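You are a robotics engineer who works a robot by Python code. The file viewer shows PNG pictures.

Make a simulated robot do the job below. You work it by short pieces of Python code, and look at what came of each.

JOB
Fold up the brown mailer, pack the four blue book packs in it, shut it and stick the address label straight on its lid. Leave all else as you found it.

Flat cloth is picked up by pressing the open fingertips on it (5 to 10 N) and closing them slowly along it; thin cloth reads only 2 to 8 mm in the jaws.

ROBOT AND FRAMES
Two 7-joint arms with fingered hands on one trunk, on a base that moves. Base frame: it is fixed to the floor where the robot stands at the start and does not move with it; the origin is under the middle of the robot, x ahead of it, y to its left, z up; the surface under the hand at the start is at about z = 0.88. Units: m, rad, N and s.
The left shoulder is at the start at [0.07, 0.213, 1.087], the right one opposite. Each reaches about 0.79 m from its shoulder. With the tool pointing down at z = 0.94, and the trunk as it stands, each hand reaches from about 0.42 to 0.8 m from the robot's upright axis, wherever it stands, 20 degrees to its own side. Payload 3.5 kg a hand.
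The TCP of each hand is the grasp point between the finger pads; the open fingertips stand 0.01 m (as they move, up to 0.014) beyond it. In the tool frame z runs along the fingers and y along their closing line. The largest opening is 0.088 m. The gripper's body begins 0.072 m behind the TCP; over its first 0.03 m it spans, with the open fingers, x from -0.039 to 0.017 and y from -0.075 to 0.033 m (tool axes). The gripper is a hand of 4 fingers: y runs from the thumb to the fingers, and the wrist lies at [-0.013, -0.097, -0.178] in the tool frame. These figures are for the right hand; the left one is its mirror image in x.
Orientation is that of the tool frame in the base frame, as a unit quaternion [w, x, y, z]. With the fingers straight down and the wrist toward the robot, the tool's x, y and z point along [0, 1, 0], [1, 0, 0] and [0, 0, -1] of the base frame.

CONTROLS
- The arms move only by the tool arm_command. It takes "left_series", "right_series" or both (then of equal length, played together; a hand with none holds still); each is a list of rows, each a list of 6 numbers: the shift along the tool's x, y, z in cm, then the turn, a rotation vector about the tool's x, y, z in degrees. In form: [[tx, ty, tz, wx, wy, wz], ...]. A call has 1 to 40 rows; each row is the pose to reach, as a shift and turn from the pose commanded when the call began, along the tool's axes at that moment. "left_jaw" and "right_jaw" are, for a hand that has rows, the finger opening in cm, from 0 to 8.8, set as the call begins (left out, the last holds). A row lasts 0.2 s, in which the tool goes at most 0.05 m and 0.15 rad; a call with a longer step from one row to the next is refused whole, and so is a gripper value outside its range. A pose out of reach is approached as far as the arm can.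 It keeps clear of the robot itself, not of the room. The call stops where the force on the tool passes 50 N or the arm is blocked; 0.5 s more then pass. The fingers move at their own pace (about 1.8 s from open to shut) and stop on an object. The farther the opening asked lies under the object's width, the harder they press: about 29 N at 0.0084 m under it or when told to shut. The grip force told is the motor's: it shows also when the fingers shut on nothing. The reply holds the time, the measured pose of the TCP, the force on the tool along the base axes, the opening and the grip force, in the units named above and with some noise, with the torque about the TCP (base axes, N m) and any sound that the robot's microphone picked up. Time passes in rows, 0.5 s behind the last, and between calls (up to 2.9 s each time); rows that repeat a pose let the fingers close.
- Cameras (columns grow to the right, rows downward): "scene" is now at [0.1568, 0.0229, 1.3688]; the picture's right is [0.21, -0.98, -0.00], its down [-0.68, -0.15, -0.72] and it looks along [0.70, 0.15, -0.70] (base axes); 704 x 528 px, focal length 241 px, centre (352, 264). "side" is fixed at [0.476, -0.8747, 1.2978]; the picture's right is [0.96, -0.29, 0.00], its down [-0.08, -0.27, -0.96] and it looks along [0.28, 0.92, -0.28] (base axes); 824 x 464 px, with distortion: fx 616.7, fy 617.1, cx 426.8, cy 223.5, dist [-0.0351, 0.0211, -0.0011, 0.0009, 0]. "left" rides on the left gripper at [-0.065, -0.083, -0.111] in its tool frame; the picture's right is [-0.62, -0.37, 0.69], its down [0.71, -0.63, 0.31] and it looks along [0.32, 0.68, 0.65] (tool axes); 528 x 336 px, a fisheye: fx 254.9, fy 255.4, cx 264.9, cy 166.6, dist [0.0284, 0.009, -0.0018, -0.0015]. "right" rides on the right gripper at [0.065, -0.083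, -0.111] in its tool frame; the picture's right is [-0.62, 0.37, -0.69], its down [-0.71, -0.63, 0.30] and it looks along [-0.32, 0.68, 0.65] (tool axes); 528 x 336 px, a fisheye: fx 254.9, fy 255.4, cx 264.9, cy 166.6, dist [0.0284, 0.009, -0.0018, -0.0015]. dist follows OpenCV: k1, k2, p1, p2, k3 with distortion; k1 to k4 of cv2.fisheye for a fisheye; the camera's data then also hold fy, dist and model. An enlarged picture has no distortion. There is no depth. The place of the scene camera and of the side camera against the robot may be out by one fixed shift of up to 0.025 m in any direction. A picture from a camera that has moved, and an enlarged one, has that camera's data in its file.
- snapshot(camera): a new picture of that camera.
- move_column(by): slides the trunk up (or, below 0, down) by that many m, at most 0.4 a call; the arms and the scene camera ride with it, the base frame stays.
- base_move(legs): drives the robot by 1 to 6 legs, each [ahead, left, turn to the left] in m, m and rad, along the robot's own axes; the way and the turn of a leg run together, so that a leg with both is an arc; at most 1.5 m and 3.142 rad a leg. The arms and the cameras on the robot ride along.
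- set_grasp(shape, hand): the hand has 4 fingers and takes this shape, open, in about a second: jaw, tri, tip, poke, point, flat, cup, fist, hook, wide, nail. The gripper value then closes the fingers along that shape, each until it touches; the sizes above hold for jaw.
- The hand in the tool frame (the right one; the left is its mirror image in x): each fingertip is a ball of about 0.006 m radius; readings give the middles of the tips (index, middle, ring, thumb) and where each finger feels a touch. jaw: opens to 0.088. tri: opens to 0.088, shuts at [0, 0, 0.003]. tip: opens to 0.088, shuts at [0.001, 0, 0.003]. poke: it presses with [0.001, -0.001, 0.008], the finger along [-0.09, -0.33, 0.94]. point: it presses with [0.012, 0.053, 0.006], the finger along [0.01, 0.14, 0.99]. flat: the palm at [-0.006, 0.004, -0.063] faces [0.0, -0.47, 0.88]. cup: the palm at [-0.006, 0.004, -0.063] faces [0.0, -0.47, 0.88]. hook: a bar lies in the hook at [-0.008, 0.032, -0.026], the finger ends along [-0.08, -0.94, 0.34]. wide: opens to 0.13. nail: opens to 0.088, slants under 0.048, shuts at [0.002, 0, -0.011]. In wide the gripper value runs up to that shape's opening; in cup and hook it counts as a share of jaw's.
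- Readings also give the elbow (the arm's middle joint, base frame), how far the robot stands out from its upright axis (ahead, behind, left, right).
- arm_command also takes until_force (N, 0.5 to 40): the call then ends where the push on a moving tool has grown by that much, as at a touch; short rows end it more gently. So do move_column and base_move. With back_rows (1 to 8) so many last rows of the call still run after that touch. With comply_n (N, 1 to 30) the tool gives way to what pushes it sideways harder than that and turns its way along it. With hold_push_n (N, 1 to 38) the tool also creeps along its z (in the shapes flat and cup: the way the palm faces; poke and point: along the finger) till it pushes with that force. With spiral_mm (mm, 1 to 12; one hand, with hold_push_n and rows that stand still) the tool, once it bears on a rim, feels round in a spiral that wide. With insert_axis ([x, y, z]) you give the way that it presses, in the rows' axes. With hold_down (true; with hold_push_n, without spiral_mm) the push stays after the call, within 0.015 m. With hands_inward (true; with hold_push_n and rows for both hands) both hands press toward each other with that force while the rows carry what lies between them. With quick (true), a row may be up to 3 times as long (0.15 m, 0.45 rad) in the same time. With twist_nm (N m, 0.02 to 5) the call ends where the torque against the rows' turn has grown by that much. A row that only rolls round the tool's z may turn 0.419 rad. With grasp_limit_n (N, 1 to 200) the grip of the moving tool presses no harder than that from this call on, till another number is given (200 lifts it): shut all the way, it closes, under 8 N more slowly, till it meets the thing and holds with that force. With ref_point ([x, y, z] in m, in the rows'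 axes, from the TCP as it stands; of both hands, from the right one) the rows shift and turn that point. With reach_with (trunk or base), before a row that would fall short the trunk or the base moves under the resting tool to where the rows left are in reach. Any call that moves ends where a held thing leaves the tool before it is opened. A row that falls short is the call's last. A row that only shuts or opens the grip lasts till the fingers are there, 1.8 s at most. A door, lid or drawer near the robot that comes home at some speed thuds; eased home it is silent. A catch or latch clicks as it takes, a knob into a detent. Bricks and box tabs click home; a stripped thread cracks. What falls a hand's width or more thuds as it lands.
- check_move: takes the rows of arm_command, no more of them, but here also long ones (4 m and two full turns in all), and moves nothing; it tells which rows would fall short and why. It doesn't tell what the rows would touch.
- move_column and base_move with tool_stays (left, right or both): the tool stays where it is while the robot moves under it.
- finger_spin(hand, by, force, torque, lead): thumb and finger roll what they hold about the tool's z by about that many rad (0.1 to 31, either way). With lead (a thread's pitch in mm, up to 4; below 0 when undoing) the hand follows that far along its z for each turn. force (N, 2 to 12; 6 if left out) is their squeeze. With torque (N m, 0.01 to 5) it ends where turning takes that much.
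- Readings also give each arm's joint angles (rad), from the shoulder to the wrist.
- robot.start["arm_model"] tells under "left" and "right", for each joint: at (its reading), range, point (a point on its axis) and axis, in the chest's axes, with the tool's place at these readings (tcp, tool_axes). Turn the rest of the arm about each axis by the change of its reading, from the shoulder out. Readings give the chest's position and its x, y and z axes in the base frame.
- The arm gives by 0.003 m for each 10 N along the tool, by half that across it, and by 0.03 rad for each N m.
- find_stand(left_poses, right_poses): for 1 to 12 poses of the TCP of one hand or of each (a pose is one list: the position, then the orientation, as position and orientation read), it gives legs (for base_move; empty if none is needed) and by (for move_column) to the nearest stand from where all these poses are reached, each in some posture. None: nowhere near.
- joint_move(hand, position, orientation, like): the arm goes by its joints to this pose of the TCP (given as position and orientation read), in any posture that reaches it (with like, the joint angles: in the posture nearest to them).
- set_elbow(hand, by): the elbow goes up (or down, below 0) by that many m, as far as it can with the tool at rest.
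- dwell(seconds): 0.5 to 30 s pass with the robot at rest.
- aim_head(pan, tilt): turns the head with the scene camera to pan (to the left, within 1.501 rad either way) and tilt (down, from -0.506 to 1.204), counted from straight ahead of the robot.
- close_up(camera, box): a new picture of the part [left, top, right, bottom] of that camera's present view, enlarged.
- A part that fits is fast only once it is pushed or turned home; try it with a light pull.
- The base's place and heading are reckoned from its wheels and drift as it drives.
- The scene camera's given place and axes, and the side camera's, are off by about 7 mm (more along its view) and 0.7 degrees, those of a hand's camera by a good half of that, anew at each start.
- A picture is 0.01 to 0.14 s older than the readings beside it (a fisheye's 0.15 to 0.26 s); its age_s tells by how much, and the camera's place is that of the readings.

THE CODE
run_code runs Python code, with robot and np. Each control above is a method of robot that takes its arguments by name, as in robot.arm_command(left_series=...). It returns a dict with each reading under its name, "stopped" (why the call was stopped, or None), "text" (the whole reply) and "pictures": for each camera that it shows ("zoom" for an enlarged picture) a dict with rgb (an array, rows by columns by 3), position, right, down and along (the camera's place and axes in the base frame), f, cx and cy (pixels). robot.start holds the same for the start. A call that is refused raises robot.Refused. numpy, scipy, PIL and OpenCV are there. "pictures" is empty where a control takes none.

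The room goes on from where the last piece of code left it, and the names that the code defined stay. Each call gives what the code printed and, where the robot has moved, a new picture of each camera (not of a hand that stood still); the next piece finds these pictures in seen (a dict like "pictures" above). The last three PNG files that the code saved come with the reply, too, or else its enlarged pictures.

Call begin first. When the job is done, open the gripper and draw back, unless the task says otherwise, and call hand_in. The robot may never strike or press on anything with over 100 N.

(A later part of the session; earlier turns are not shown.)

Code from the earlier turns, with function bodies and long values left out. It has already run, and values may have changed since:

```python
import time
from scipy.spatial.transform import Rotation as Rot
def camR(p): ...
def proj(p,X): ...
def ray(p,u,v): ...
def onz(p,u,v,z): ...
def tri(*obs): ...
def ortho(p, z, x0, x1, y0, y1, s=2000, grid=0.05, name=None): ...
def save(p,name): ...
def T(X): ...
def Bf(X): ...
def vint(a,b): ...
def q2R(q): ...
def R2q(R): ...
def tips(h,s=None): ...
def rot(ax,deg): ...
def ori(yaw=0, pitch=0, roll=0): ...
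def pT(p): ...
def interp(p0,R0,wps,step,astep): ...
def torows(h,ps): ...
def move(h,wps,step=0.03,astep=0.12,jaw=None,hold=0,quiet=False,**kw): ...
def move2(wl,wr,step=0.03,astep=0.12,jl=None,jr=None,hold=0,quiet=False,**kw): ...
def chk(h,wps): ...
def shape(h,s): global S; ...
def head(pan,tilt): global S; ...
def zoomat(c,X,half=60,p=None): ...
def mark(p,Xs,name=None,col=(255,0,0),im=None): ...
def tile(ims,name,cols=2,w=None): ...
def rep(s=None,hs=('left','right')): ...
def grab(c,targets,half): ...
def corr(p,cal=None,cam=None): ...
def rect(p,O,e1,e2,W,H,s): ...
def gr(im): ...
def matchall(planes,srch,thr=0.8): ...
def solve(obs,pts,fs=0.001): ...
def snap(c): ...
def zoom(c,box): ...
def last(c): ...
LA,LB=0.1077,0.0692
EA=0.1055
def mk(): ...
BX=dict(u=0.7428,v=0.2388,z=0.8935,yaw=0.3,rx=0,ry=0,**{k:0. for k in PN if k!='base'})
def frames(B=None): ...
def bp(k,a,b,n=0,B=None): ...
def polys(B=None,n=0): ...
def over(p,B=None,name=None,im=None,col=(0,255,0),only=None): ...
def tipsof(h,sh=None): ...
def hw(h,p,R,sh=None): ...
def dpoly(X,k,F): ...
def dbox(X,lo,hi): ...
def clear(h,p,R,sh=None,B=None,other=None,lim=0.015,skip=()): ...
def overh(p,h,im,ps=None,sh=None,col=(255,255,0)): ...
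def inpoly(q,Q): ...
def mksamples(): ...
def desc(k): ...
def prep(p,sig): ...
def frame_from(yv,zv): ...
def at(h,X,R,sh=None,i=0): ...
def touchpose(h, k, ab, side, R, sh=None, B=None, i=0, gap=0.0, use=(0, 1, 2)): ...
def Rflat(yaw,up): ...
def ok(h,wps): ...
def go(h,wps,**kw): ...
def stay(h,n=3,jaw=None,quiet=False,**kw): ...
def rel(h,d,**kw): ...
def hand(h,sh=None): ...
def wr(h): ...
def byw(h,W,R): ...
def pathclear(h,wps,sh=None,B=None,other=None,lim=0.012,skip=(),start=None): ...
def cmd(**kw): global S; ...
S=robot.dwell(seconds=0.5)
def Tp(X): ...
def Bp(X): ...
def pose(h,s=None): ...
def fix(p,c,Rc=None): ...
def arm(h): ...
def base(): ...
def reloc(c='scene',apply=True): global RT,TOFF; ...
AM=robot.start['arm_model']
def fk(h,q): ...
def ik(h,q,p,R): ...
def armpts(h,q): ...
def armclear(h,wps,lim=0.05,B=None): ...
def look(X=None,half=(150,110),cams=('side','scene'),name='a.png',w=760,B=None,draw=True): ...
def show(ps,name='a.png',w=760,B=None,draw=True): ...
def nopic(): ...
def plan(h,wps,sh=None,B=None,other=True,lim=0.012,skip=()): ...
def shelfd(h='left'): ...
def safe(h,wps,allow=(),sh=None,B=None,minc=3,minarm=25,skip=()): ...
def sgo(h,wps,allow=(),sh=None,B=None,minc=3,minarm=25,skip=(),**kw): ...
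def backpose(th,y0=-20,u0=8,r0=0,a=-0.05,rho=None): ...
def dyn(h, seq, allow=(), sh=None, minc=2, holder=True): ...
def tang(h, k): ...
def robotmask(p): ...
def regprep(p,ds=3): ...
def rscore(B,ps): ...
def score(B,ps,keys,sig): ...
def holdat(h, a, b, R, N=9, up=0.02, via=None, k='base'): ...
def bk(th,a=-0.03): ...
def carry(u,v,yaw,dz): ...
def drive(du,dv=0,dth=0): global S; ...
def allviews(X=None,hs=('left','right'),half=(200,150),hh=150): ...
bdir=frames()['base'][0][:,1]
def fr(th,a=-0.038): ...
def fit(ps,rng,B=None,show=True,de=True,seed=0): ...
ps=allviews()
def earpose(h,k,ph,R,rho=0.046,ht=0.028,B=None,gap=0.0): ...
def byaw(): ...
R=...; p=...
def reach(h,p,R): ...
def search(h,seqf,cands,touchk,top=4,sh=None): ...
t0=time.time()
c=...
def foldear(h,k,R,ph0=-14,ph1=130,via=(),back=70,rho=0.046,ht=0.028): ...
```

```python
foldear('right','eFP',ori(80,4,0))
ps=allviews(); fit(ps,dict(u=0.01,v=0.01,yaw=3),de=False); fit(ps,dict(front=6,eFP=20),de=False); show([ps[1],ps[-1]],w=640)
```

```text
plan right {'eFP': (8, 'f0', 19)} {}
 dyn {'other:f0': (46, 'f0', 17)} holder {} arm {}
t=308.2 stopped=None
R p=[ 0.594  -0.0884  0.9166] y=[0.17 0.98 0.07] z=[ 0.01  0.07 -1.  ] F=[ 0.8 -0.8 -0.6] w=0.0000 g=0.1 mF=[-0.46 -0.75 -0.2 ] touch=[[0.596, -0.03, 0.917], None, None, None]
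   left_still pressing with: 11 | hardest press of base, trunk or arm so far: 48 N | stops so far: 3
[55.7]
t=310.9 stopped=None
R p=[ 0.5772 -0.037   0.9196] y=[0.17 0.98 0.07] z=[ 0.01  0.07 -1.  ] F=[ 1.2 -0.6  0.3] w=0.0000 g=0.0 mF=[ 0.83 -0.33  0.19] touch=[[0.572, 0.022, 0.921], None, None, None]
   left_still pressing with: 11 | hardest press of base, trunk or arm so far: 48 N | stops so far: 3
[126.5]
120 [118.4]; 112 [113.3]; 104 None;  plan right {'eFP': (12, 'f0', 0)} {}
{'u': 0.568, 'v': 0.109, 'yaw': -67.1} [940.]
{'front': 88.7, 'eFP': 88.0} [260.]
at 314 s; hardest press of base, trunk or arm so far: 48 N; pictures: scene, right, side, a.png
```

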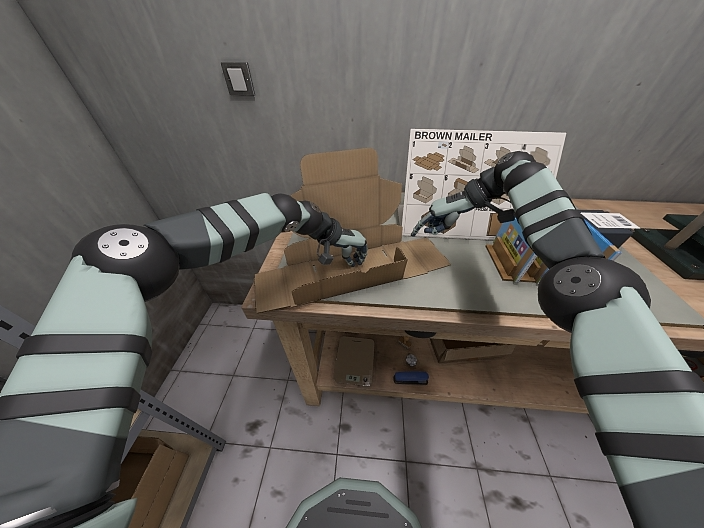

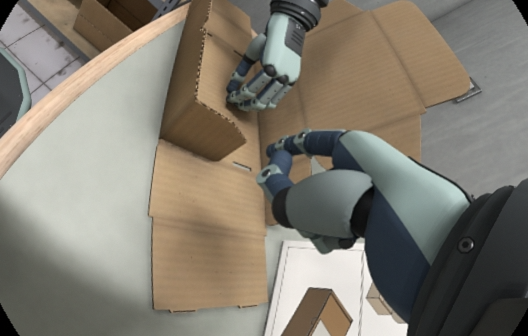

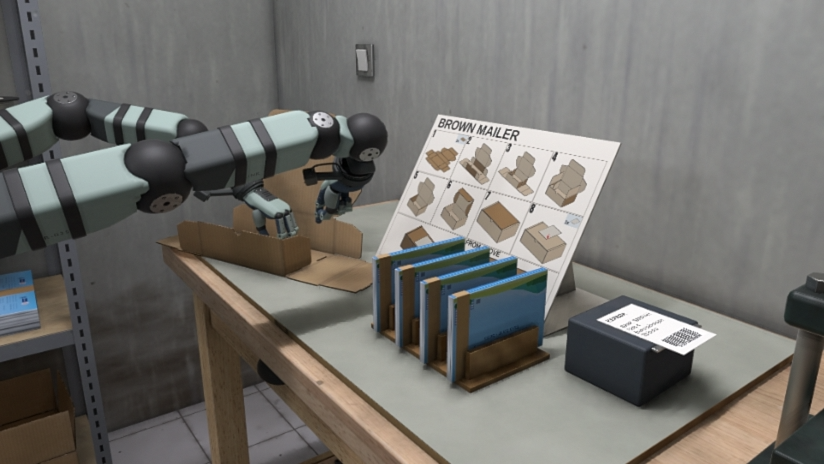

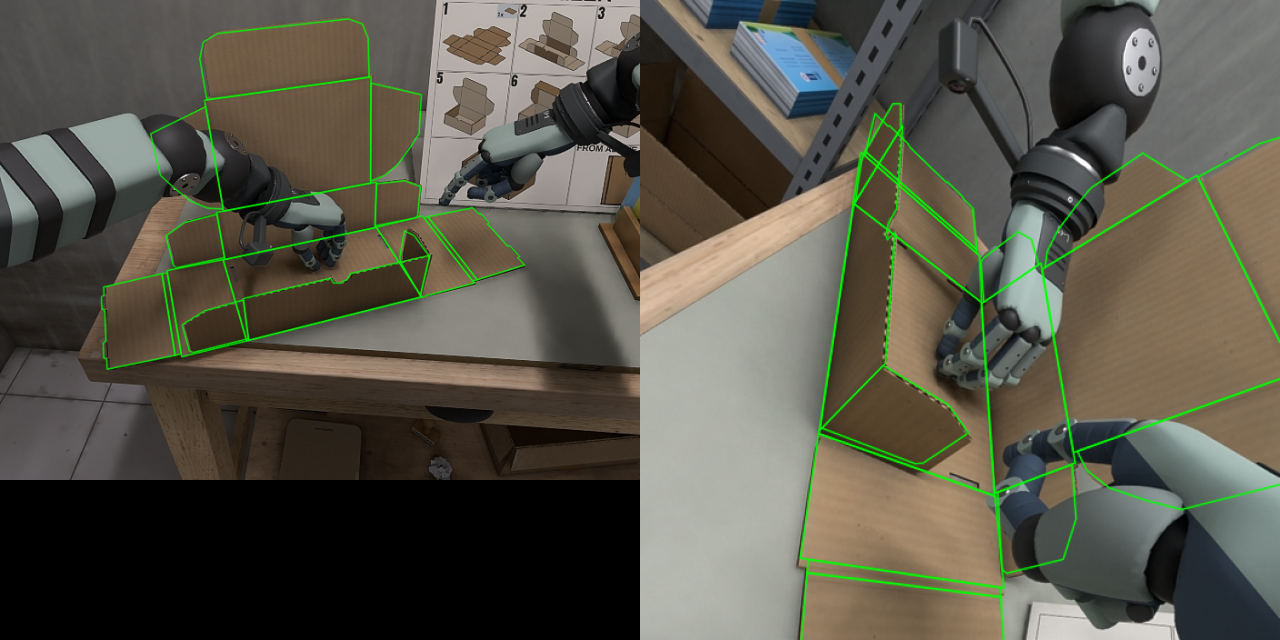

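```python
p,R=pose('left')
sgo('left',[(p+[-0.005,0,0.04],R),(p+[-0.04,0.04,0.11],R),([0.47,0.36,1.06],ori(-45,5))],allow=('base','mat'),quiet=True)
sgo('right',[([0.50,-0.05,1.05],ori(40,5))],quiet=True); shape('right','jaw')
drive(0.08); print(base(),shelfd())
ps=allviews(); fit(ps,dict(u=0.01,v=0.01,yaw=3),de=False); fit(ps,dict(back=8,lid=15,tuck=10),de=False); fit(ps,dict(front=6,eFP=20),de=False)
Rg=ori(byaw(),0); G=bp('front',0.035,-LB-0.048)
sgo('right',[(G+[0,0,0.06],Rg)],jaw=0.04,quiet=True); sgo('right',[(G,Rg)],step=0.015,quiet=True)
stay('right',6,jaw=0.0,grasp_limit_n=16)
show([ps[1],ps[2]],w=640)
```

```text
plan left {'base': (8, 'tip3', 0), 'mat': (11, 'tip3', 0)} {}
t=322.9 stopped=None
   hardest press of base, trunk or arm so far: 48 N | stops so far: 3
(array([0.0251, 0.0564]), np.float64(0.43193682167609715)) 0.11
{'u': 0.5692, 'v': 0.1088, 'yaw': -67.1} [1278.]
{'back': 79.0, 'lid': 0.8, 'tuck': -6.2} [514.]
{'front': 88.7, 'eFP': 85.3} [302.]
t=329.3 stopped=None
R p=[0.5191 0.0454 0.9435] y=[0.92 0.39 0.01] z=[ 0.01  0.   -1.  ] F=[ 0.5 -0.4  0.1] w=0.0000 g=15.7 mF=[-0.06  0.14  0.  ] touch=[[0.515, 0.054, 0.941], [0.519, 0.034, 0.94], [0.522, 0.022, 0.943], [0.513, 0.046, 0.941]]
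   hardest press of base, trunk or arm so far: 48 N | stops so far: 3
at 329 s; hardest press of base, trunk or arm so far: 48 N; pictures: scene, right, left, side, a.png
```

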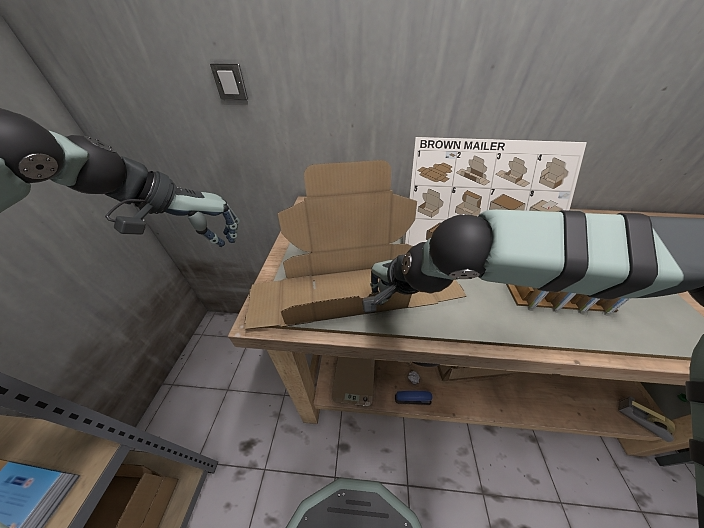

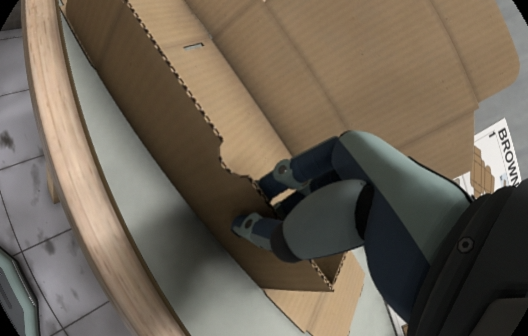

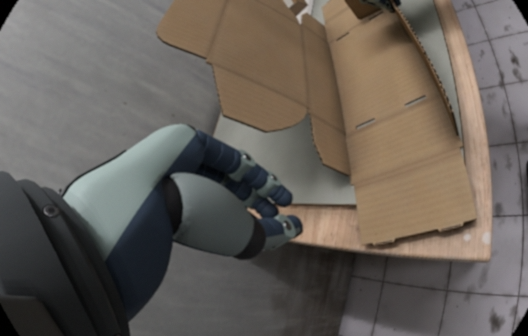

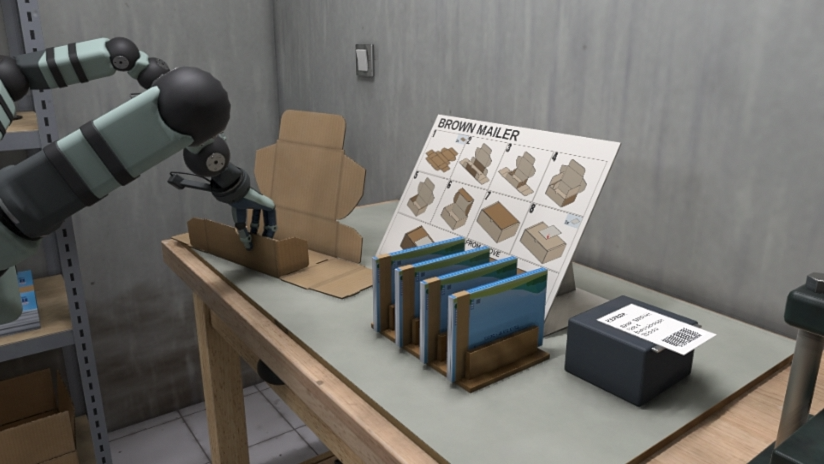

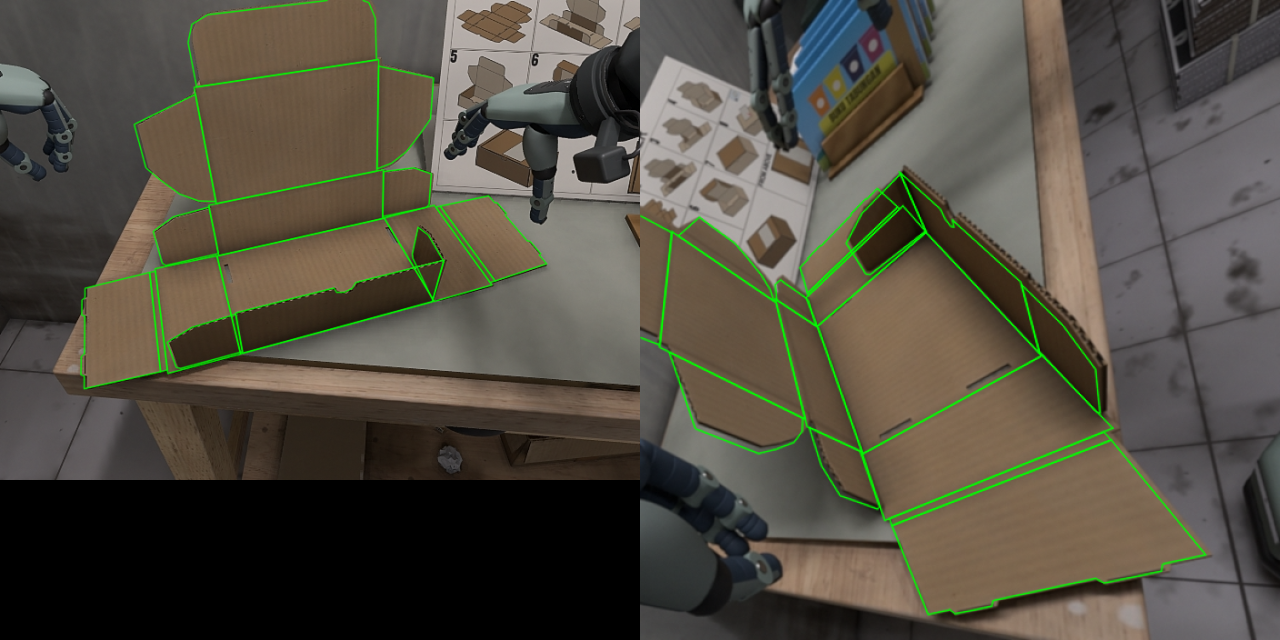

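```python
def slide(h,u,v,yaw,lift=0.003,step=0.008):
    pg,Rg=pose(h); c0=np.array([BX['u'],BX['v'],0]); y0=BX['yaw']; w=[(pg+[0,0,lift],Rg)]
    n=max(2,int(abs(yaw-y0)/10))
    for s in np.linspace(0,1,n+1)[1:]:
        Q=rot('z',(yaw-y0)*s); w.append((c0+(np.array([u,v,0])-c0)*s+Q@(pg-c0)+[0,0,lift],Q@Rg))
    w.append((w[-1][0]-[0,0,lift],w[-1][1]))
    sgo(h,w,B={**BX,'u':3},step=step,astep=0.06); BX.update(u=u,v=v,yaw=yaw)
slide('right',0.55,0.19,-72)
stay('right',4,jaw=0.03,quiet=True); rel('right',[0,0,0.05],quiet=True)
head(0.2,0.8)
ps=allviews(); fit(ps,dict(u=0.015,v=0.015,yaw=6)); fit(ps,dict(back=8,lid=15,tuck=10),de=False); fit(ps,dict(front=6,eFP=20),de=False); fit(ps,dict(eFN=15,eBN=15,sN=5,wN=15),de=False); show([ps[1],ps[2]],w=640)
stay('right',4,jaw=0.006,quiet=True)
for c in [(byaw()+20,20,10),(byaw()+40,25,0),(byaw()+60,20,20)]:
    R=ori(*c); p=at('right',bp('base',0.0,-0.035,0.011),R,None,3)
    print(c,reach('right',p,R),clear('right',p,R,None,{**BX,'back':135},skip=('mat','base')))
```

```text
t=332.4 stopped=None
R p=[0.4957 0.1345 0.9419] y=[0.95 0.31 0.  ] z=[ 0.01 -0.   -1.  ] F=[0.3 0.7 2.4] w=0.0000 g=15.9 touch=[[0.495, 0.139, 0.938], [0.495, 0.127, 0.939], [0.496, 0.113, 0.943], [0.492, 0.133, 0.94]]
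   hardest press of base, trunk or arm so far: 48 N | stops so far: 3
{'u': 0.5397, 'v': 0.175, 'yaw': -78.0} [362. 362.]
{'back': 73.4, 'lid': 0.3, 'tuck': -0.2} [96.]
{'front': 89.1, 'eFP': 81.9} [126.]
{'eFN': 14.1, 'eBN': 15.0, 'sN': -3.9, 'wN': -14.3} [84.]
(32.0, 20, 10) (np.True_, 0.5773214359204633) [(-13, 'lid', 'palm'), (-8, 'front', 'thumb'), (2, 'tuck', 'flange'), (3, 'back', 'f2')]
(52.0, 25, 0) (np.True_, 0.5699912598408152) [(-13, 'lid', 'palm'), (-10, 'front', 'thumb'), (1, 'tuck', 'flange'), (7, 'wP', 'flange'), (9, 'back', 'f2')]
(72.0, 20, 20) (np.True_, 0.781592357181099) [(-19, 'wP', 'wrist'), (-16, 'lid', 'palm'), (-4, 'back', 'f2'), (-2, 'eFP', 'flange'), (3, 'front', 'flange')]
at 339 s; hardest press of base, trunk or arm so far: 48 N; pictures: scene, right, side, a.png
```

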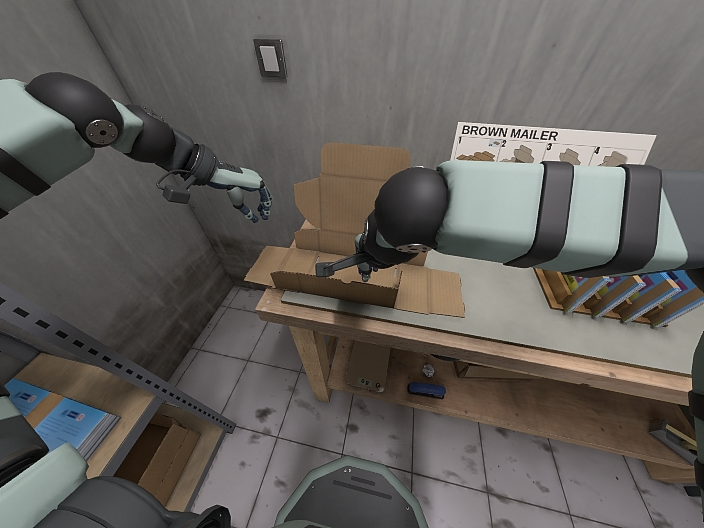

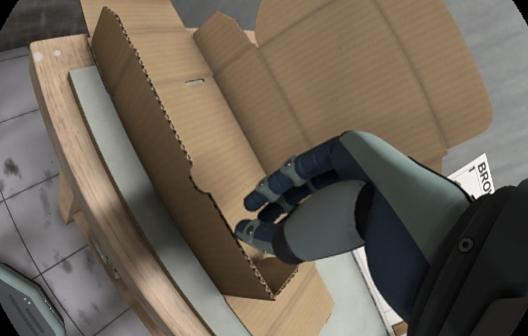

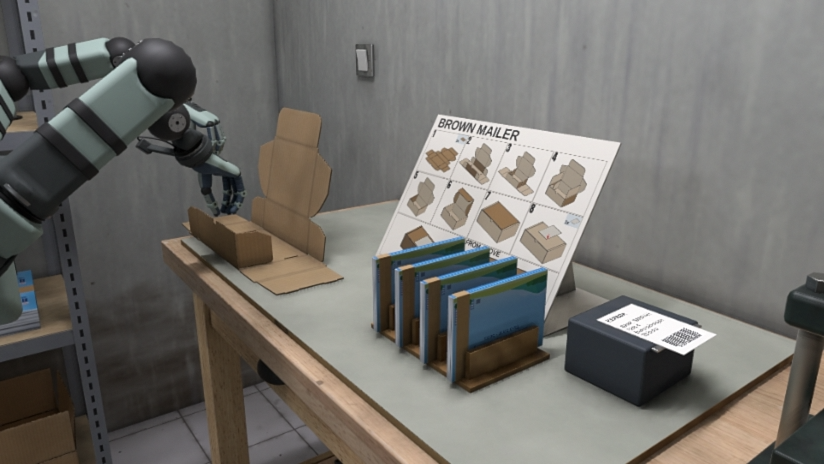

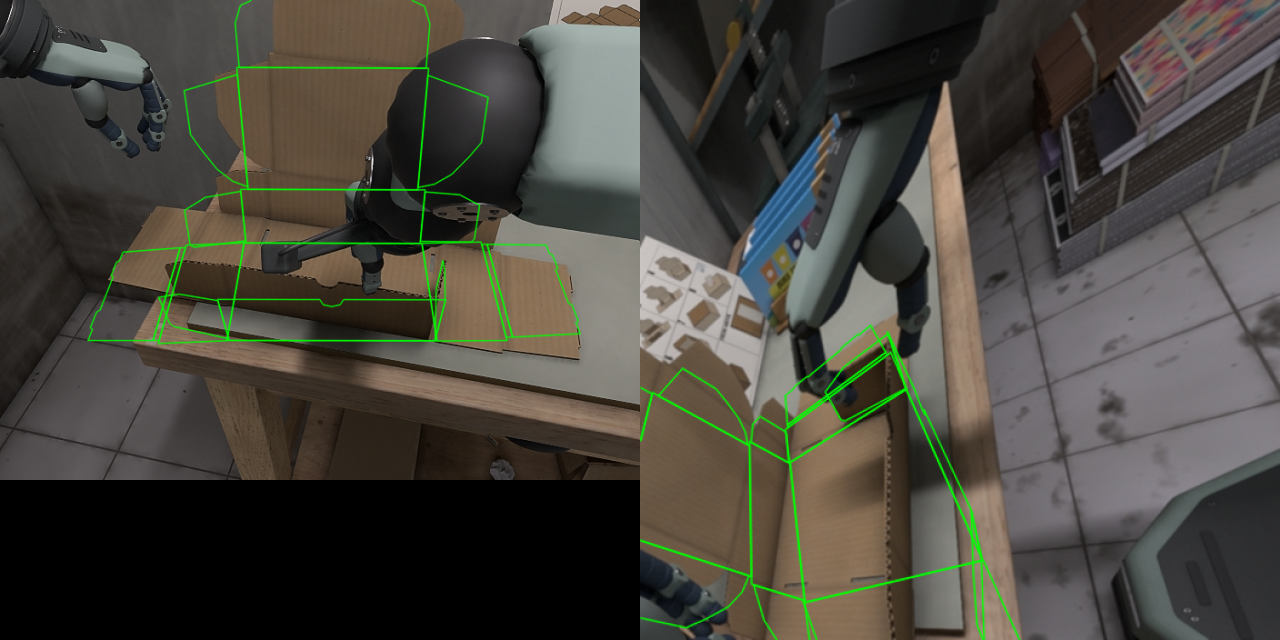

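```python
BX.update(u=0.56,v=0.17,yaw=-87,back=79,lid=0,tuck=-3,front=86,eFP=85,eFN=2,eBN=2,sN=1,wN=2)
sgo('right',[(pose('right')[0]+[0,0,0.03],None),([0.47,-0.03,1.06],ori(45,10))],quiet=True,minc=-5)
ps=allviews(); fit(ps,dict(u=0.025,v=0.025,yaw=8)); fit(ps,dict(back=8,lid=15,tuck=10),de=False); fit(ps,dict(front=8,eFP=20),de=False); fit(ps,dict(eFN=15,eBN=15,sN=5,wN=15),de=False); fit(ps,dict(u=0.005,v=0.005,yaw=2),de=False); show(ps,w=640)
```

```text
{'u': 0.5611, 'v': 0.1726, 'yaw': -89.3} [1300. 1300.]
{'back': 78.1, 'lid': 2.1, 'tuck': -3.8} [503.]
{'front': 90.3, 'eFP': 81.3} [285.]
{'eFN': 0.7, 'eBN': 2.7, 'sN': 0.5, 'wN': 0.5} [318.]
{'u': 0.5609, 'v': 0.1727, 'yaw': -89.4} [1401.]
at 341 s; hardest press of base, trunk or arm so far: 48 N; pictures: scene, right, side, a.png
```

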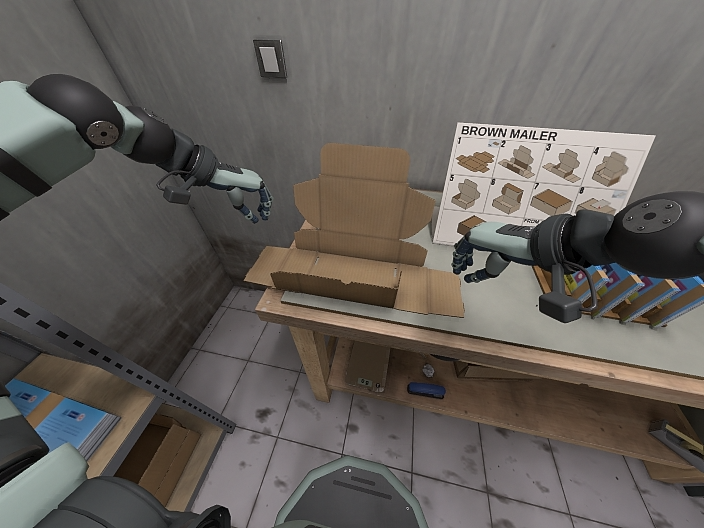

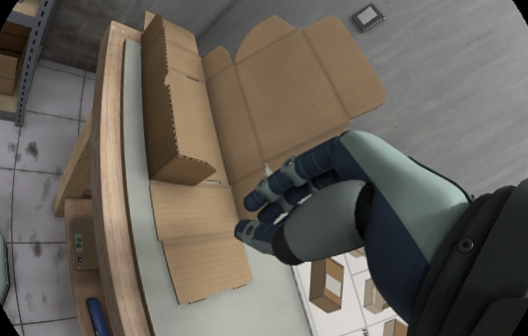

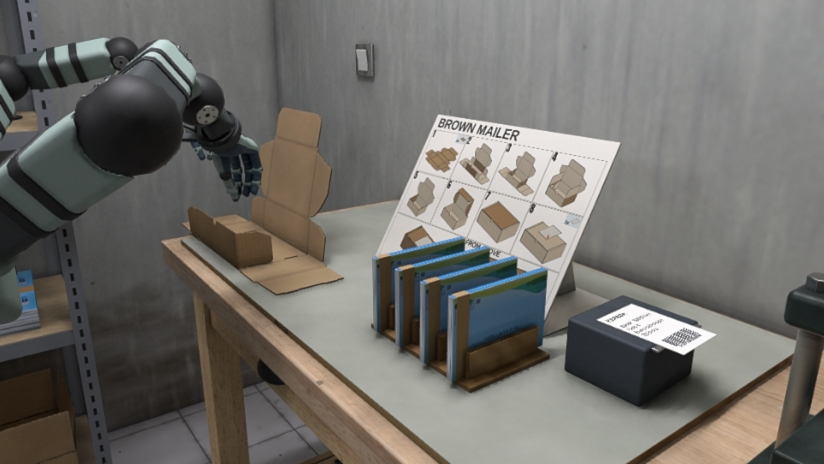

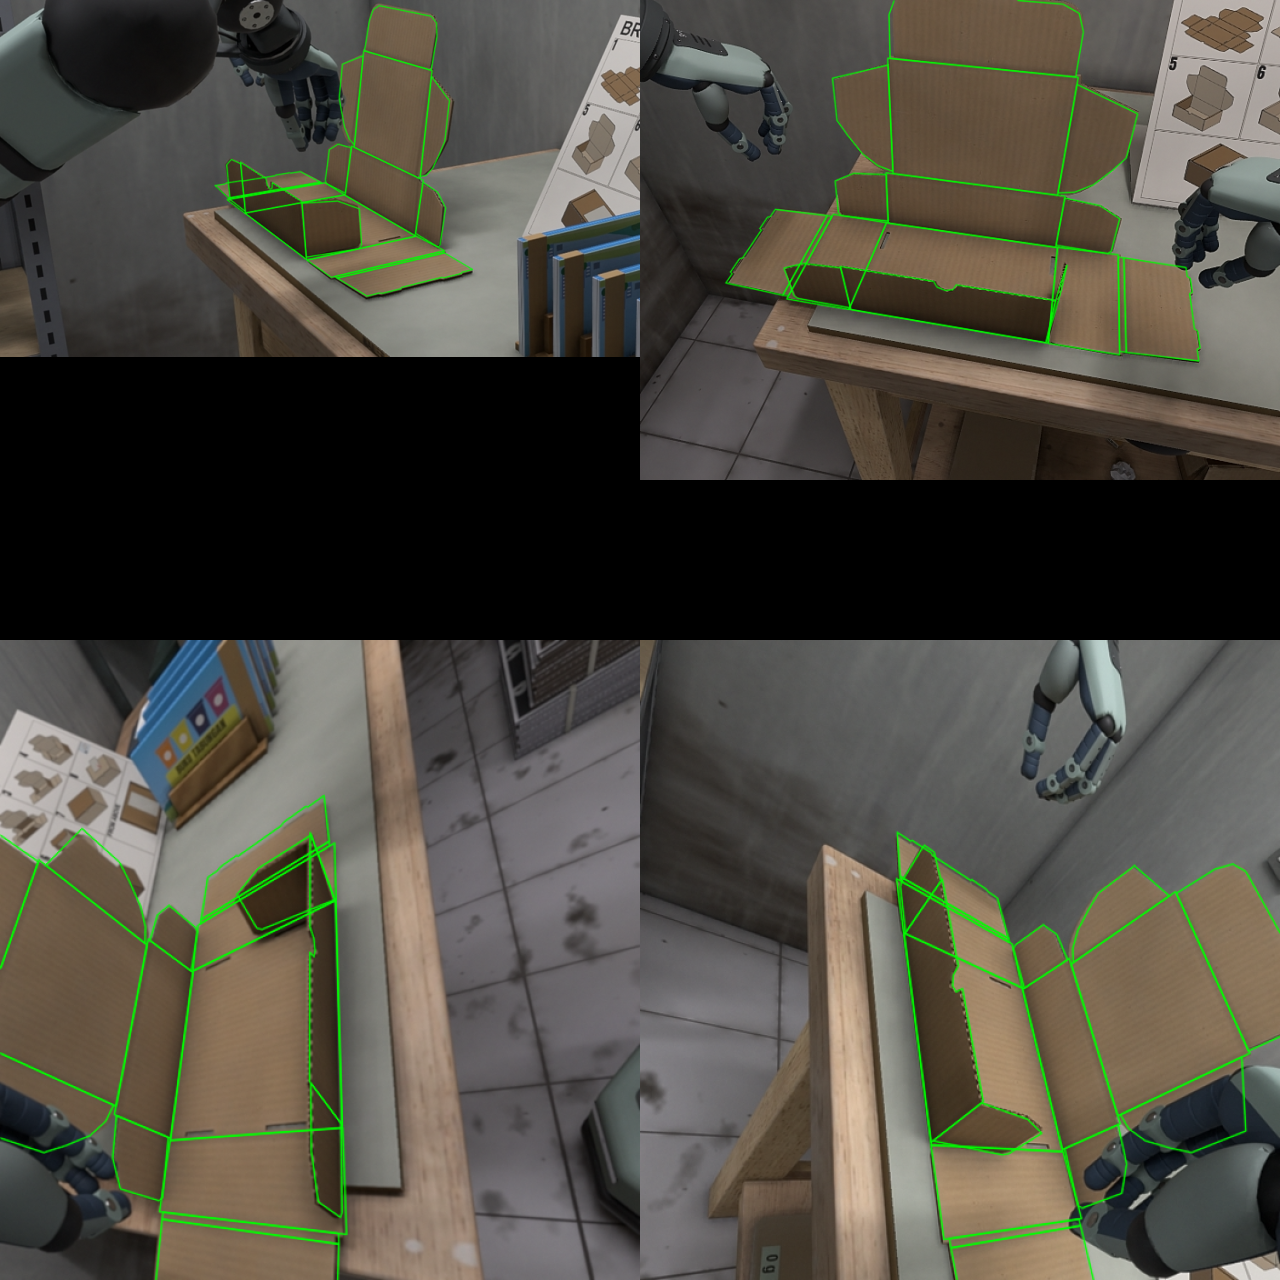

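```python
def bk2(th,R,a=-0.08,sh='flat'):
    B={**BX,'back':th}; return touchpose('left','back',(a,LB+0.058),-1,R,sh,B,i=1 if sh=='flat' else 0,use=(0,1,2) if sh=='flat' else (0,)),R,B
res=[]
for sh in('flat','point'):
  for y in(-120,-105,-90,-60,-30):
    for pt in(0,20,40):
      for r in(-60,-40,-20,0,20,40):
        R=ori(y,pt,r); m=15; why=None
        for th in(76,105,135):
            p,_,B=bk2(th,R,sh=sh)
            for d,k,l in clear('left',p,R,sh,B):
                if k in('back','lid','eBN') and l[:3]=='tip' and l!='tip3': continue
                if k in('back','lid') and l in('f0','f1','f2'): d+=6
                if d<m: m=d; why=(k,l)
        if m>=0:
            rs=[reach('left',bk2(th,R,sh=sh)[0]-[0.08,0,0],R) for th in(76,135)]
            res.append((m,sh,y,pt,r,why,all(x[0] for x in rs),round(min(x[1] for x in rs),2)))
for x in sorted(res,key=lambda x:-x[0]): print(x)
nopic()
```

```text
(13, 'point', -120, 20, -60, ('back', 'f0'), False, 0.0)
(12, 'point', -105, 0, -60, ('back', 'f0'), False, 0.0)
(11, 'point', -120, 0, -60, ('back', 'f0'), False, 0.0)
(10, 'point', -120, 20, -40, ('back', 'f0'), False, 0.0)
(9, 'point', -120, 0, -40, ('back', 'f0'), False, 0.0)
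(9, 'point', -120, 40, -40, ('eBN', 'tip3'), False, 0.0)
(9, 'point', -105, 20, -60, ('eBN', 'tip3'), False, 0.0)
(9, 'point', -90, 0, -60, ('wN', 'tip3'), False, 0.0)
(8, 'point', -105, 0, -40, ('wN', 'tip3'), False, 0.0)
(7, 'point', -120, 20, -20, ('back', 'f0'), False, 0.02)
(7, 'point', -120, 40, -20, ('eBN', 'tip3'), False, 0.0)
(6, 'point', -105, 20, -40, ('eBN', 'tip3'), False, 0.0)
(5, 'point', -120, 0, -20, ('back', 'f0'), False, 0.0)
(5, 'point', -120, 40, -60, ('eBN', 'f2'), False, 0.0)
(3, 'flat', -120, 0, -60, ('wN', 'tip0'), False, 0.0)
(3, 'flat', -105, 0, -60, ('wN', 'tip0'), False, 0.0)
(3, 'point', -120, 40, 0, ('wN', 'f0'), False, 0.07)
(2, 'flat', -120, 20, -60, ('wN', 'tip0'), False, 0.0)
(2, 'point', -105, 20, -20, ('eBN', 'tip3'), False, 0.07)
(2, 'point', -90, 0, -40, ('wN', 'tip3'), False, 0.05)
(2, 'point', -90, 20, -60, ('eBN', 'tip3'), False, 0.0)
(1, 'flat', -120, 0, -40, ('wN', 'tip3'), False, 0.0)
(1, 'flat', -120, 40, -40, ('wN', 'tip0'), False, 0.0)
(1, 'point', -105, 0, -20, ('wN', 'tip3'), False, 0.23)
(1, 'point', -105, 40, -40, ('eBN', 'tip3'), False, 0.08)
(0, 'flat', -120, 20, -20, ('wN', 'tip3'), False, 0.0)
(0, 'flat', -120, 40, -60, ('wN', 'tip3'), False, 0.0)
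(0, 'point', -120, 20, 0, ('wN', 'f0'), False, 0.16)
(0, 'point', -105, 40, -20, ('eBN', 'tip3'), False, 0.2)
at 341 s; hardest press of base, trunk or arm so far: 48 N; pictures: n.png
```

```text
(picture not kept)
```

```python
Rg=ori(byaw(),0,-25); G=bp('front',-0.04,-LB-0.046)
pg,R_=G,Rg; c0=np.array([BX['u'],BX['v'],0]); Q=rot('z',48)
print(chk('left',[(G-Rg[:,2]*0.07,Rg),(G,Rg),(np.array([0.56,0.2,0])+Q@(G-c0),Q@Rg)])[:200])
sgo('right',[([0.50,-0.12,1.10],ori(35,10))],quiet=True)
sgo('left',[([0.50,0.30,1.06],ori(-10,0,-15)),(G-Rg[:,2]*0.06,Rg)],jaw=0.04,quiet=True); sgo('left',[(G,Rg)],step=0.015,quiet=True)
stay('left',6,jaw=0.0,grasp_limit_n=20)
ps=look(name=None); fit(ps,dict(u=0.01,v=0.01,yaw=5),de=False)
slide('left',0.56,0.20,-42,lift=0.002)
ps=look(half=(200,150),name=None); fit(ps,dict(u=0.025,v=0.025,yaw=(-65,-35))); show(ps,w=640)
```

```text
every row is in reach
left fingertips at the last pose, as now bent (base frame): [[0.397, 0.338, 0.94], [0.385, 0.343, 0.934], [0.373, 0.349, 0.931], [0.386, 0.322, 0.938]]
t=348.5 stopped=None
L p=[0.489  0.2115 0.9408] y=[1.   0.01 0.  ] z=[ 0.   -0.43 -0.91] F=[-0.2  0.6  0.4] w=0.0000 g=20.0 mF=[ 0.09 -0.    0.15] touch=[[0.491, 0.204, 0.941], [0.49, 0.217, 0.934], [0.488, 0.231, 0.932], [0.488, 0.209, 0.939]]
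   hardest press of base, trunk or arm so far: 48 N | stops so far: 3
{'u': 0.561, 'v': 0.1777, 'yaw': -84.4} [879.]
t=353.0 stopped=None
L p=[0.4859 0.1761 0.9413] y=[0.74 0.68 0.  ] z=[ 0.28 -0.31 -0.91] F=[ 0.1 -0.  -0.1] w=0.0000 g=20.2 touch=[[0.492, 0.173, 0.94], [0.483, 0.181, 0.935], [0.473, 0.192, 0.932], [0.486, 0.173, 0.94]]
   hardest press of base, trunk or arm so far: 48 N | stops so far: 3
{'u': 0.5621, 'v': 0.1979, 'yaw': -43.8} [774. 774.]
at 353 s; hardest press of base, trunk or arm so far: 48 N; pictures: scene, right, left, side, a.png
```

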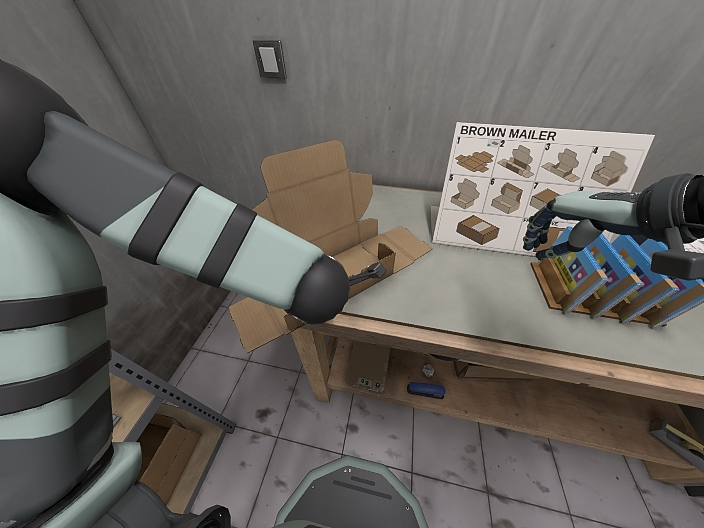

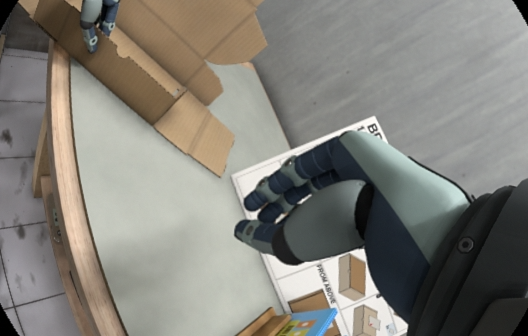

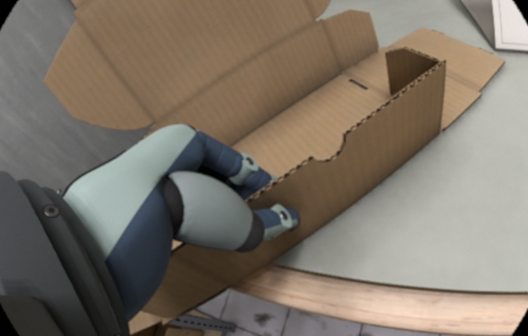

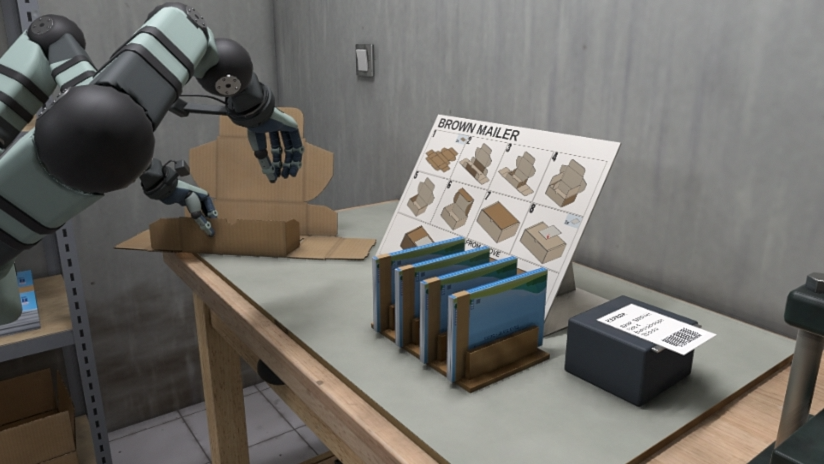

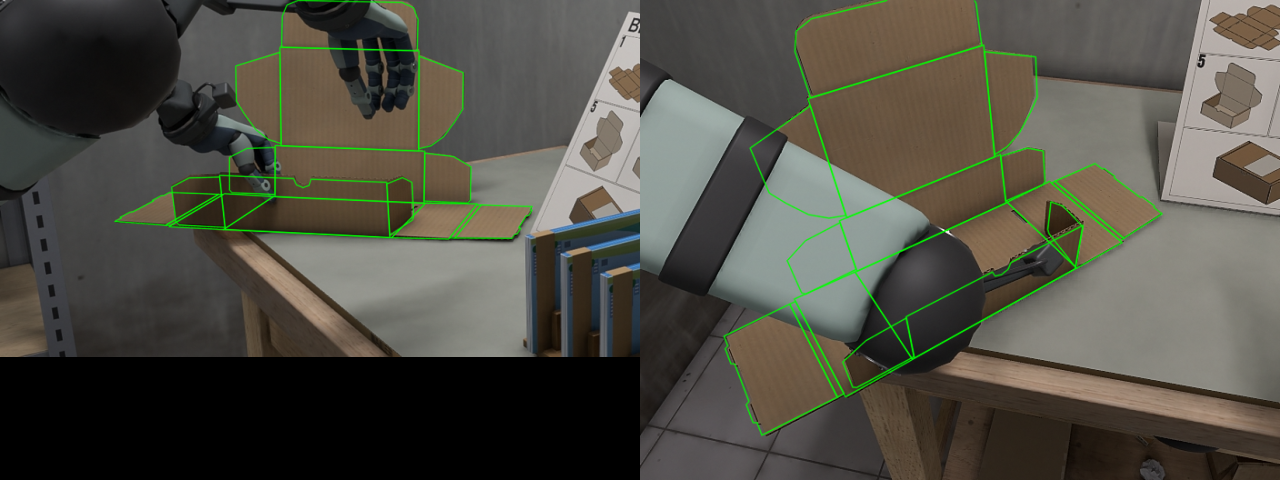

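```python
stay('left',4,jaw=0.035,quiet=True); p,R=pose('left')
sgo('left',[(p-R[:,2]*0.06,R),([0.40,0.30,1.08],ori(0,0,-20)),([0.40,0.43,1.06],ori(-35,0,-20))],allow=('front',),quiet=True); print(shelfd())
shape('left','point'); shape('right','flat')
ps=allviews(); fit(ps,dict(u=0.01,v=0.01,yaw=4),de=False); fit(ps,dict(back=8,lid=15,tuck=10),de=False); fit(ps,dict(front=8,eFP=20),de=False); show(ps[1:3],w=560)
c=search('left',lambda R:[bk2(th,R,sh=None) if False else bk2(th,R,a=-0.075,sh='point') for th in(76,105,135)],[(byaw()+y,p,r) for y in(-120,-105,-90) for p in(0,15,30) for r in(-60,-45,-30)],('back',),top=6); print(c)
```

```text
CHECK left left hand would fall short: row 3 (row 3: joint 1, 5 at its end (1 is at the shoulder); short by 0.035 m and 0.157 rad; another posture of the arm reaches the last pose; with reach_with the robot looks for a place from which the rows are in reach)
left fingertips at the last pose, as now bent (base frame): [[0.238, 0.529, 1.058], [0.243, 0.542, 1.053], [0.246, 0.556, 1.051], [0.194, 0.546, 1.057]]
 plan left {'front': (12, 'tip3', 1)} {}
Traceback (most recent call last):
  File "code65", line 3, in <module>
    sgo('left',[(p-R[:,2]*0.06,R),([0.40,0.30,1.08],ori(0,0,-20)),([0.40,0.43,1.06],ori(-35,0,-20))],allow=('front',),quiet=True); print(shelfd())
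    ~~~^^^^^^^^^^^^^^^^^^^^^^^^^^^^^^^^^^^^^^^^^^^^^^^^^^^^^^^^^^^^^^^^^^^^^^^^^^^^^^^^^^^^^^^^^^^^^^^^^^^^^^^^^^^^^^^^^^^^^^^^^^
  File "code31", line 13, in sgo
    def sgo(h,wps,allow=(),sh=None,B=None,minc=3,minarm=25,skip=(),**kw): return move(h,safe(h,wps,allow,sh,B,minc,minarm,skip),**kw)
                                                                                        ~~~~^^^^^^^^^^^^^^^^^^^^^^^^^^^^^^^^^^^
  File "code31", line 11, in safe
    if not g or bad or bada: raise RuntimeError('unsafe %s %s %s'%(g,bad,bada))
                             ^^^^^^^^^^^^^^^^^^^^^^^^^^^^^^^^^^^^^^^^^^^^^^^^^^
RuntimeError: unsafe False {} {}
at 355 s; hardest press of base, trunk or arm so far: 48 N; pictures: scene, left, side
```

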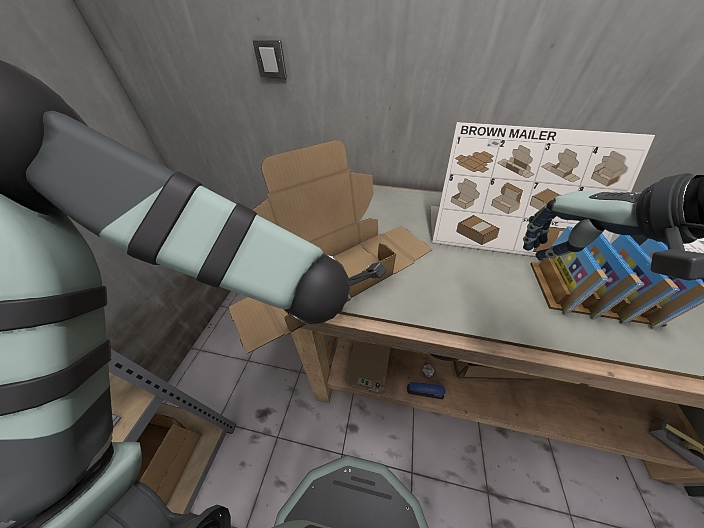

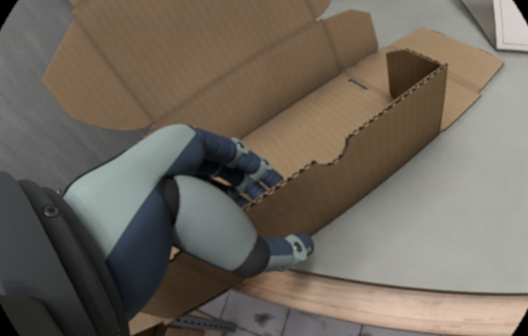

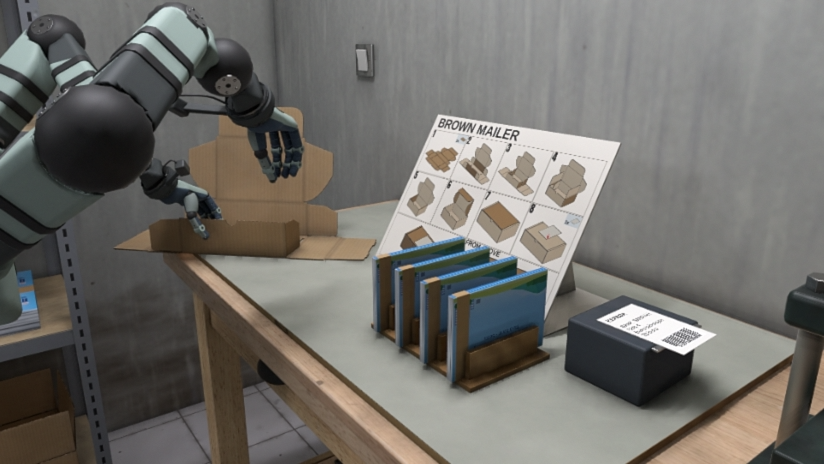

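```python
p,R=pose('left')
sgo('left',[(p-R[:,2]*0.06,R),([0.45,0.27,1.05],ori(15,5,-20))],allow=('front',),quiet=True)
drive(-0.06)
sgo('left',[([0.39,0.42,1.03],ori(-25,15,-20))],quiet=True); print(shelfd(),base())
shape('left','point'); shape('right','flat')
ps=allviews(); fit(ps,dict(u=0.01,v=0.01,yaw=4),de=False); fit(ps,dict(back=8,lid=15,tuck=10),de=False); fit(ps,dict(front=8,eFP=20),de=False); show(ps[1:3],w=560)
c=search('left',lambda R:[bk2(th,R,a=-0.075,sh='point') for th in(76,105,135)],[(byaw()+y,p,r) for y in(-120,-105,-90) for p in(0,15,30) for r in(-60,-45,-30)],('back',),top=6); print(c)
```

```text
plan left {'front': (12, 'tip3', 1)} {}
t=358.6 stopped=None
   hardest press of base, trunk or arm so far: 48 N | stops so far: 3
0.049 (array([-0.0381,  0.0538]), np.float64(0.6611199397284266))
{'u': 0.561, 'v': 0.1977, 'yaw': -43.7} [1310.]
{'back': 77.0, 'lid': 3.1, 'tuck': -3.7} [552.]
{'front': 92.6, 'eFP': 84.0} [298.]
[(5, (-58.716818777794586, 30, -60), ('lid', 'tip0'), 0.51), (4, (-58.716818777794586, 30, -45), ('lid', 'f0'), 0.65), (4, (-43.716818777794586, 15, -60), ('eBN', 'tip3'), 0.62), (2, (-58.716818777794586, 15, -30), ('lid', 'f0'), 0.57), (2, (-58.716818777794586, 30, -30), ('lid', 'f0'), 0.81), (2, (-43.716818777794586, 15, -45), ('eBN', 'tip3'), 0.81)]
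at 363 s; hardest press of base, trunk or arm so far: 48 N; pictures: scene, right, left, side, a.png
```

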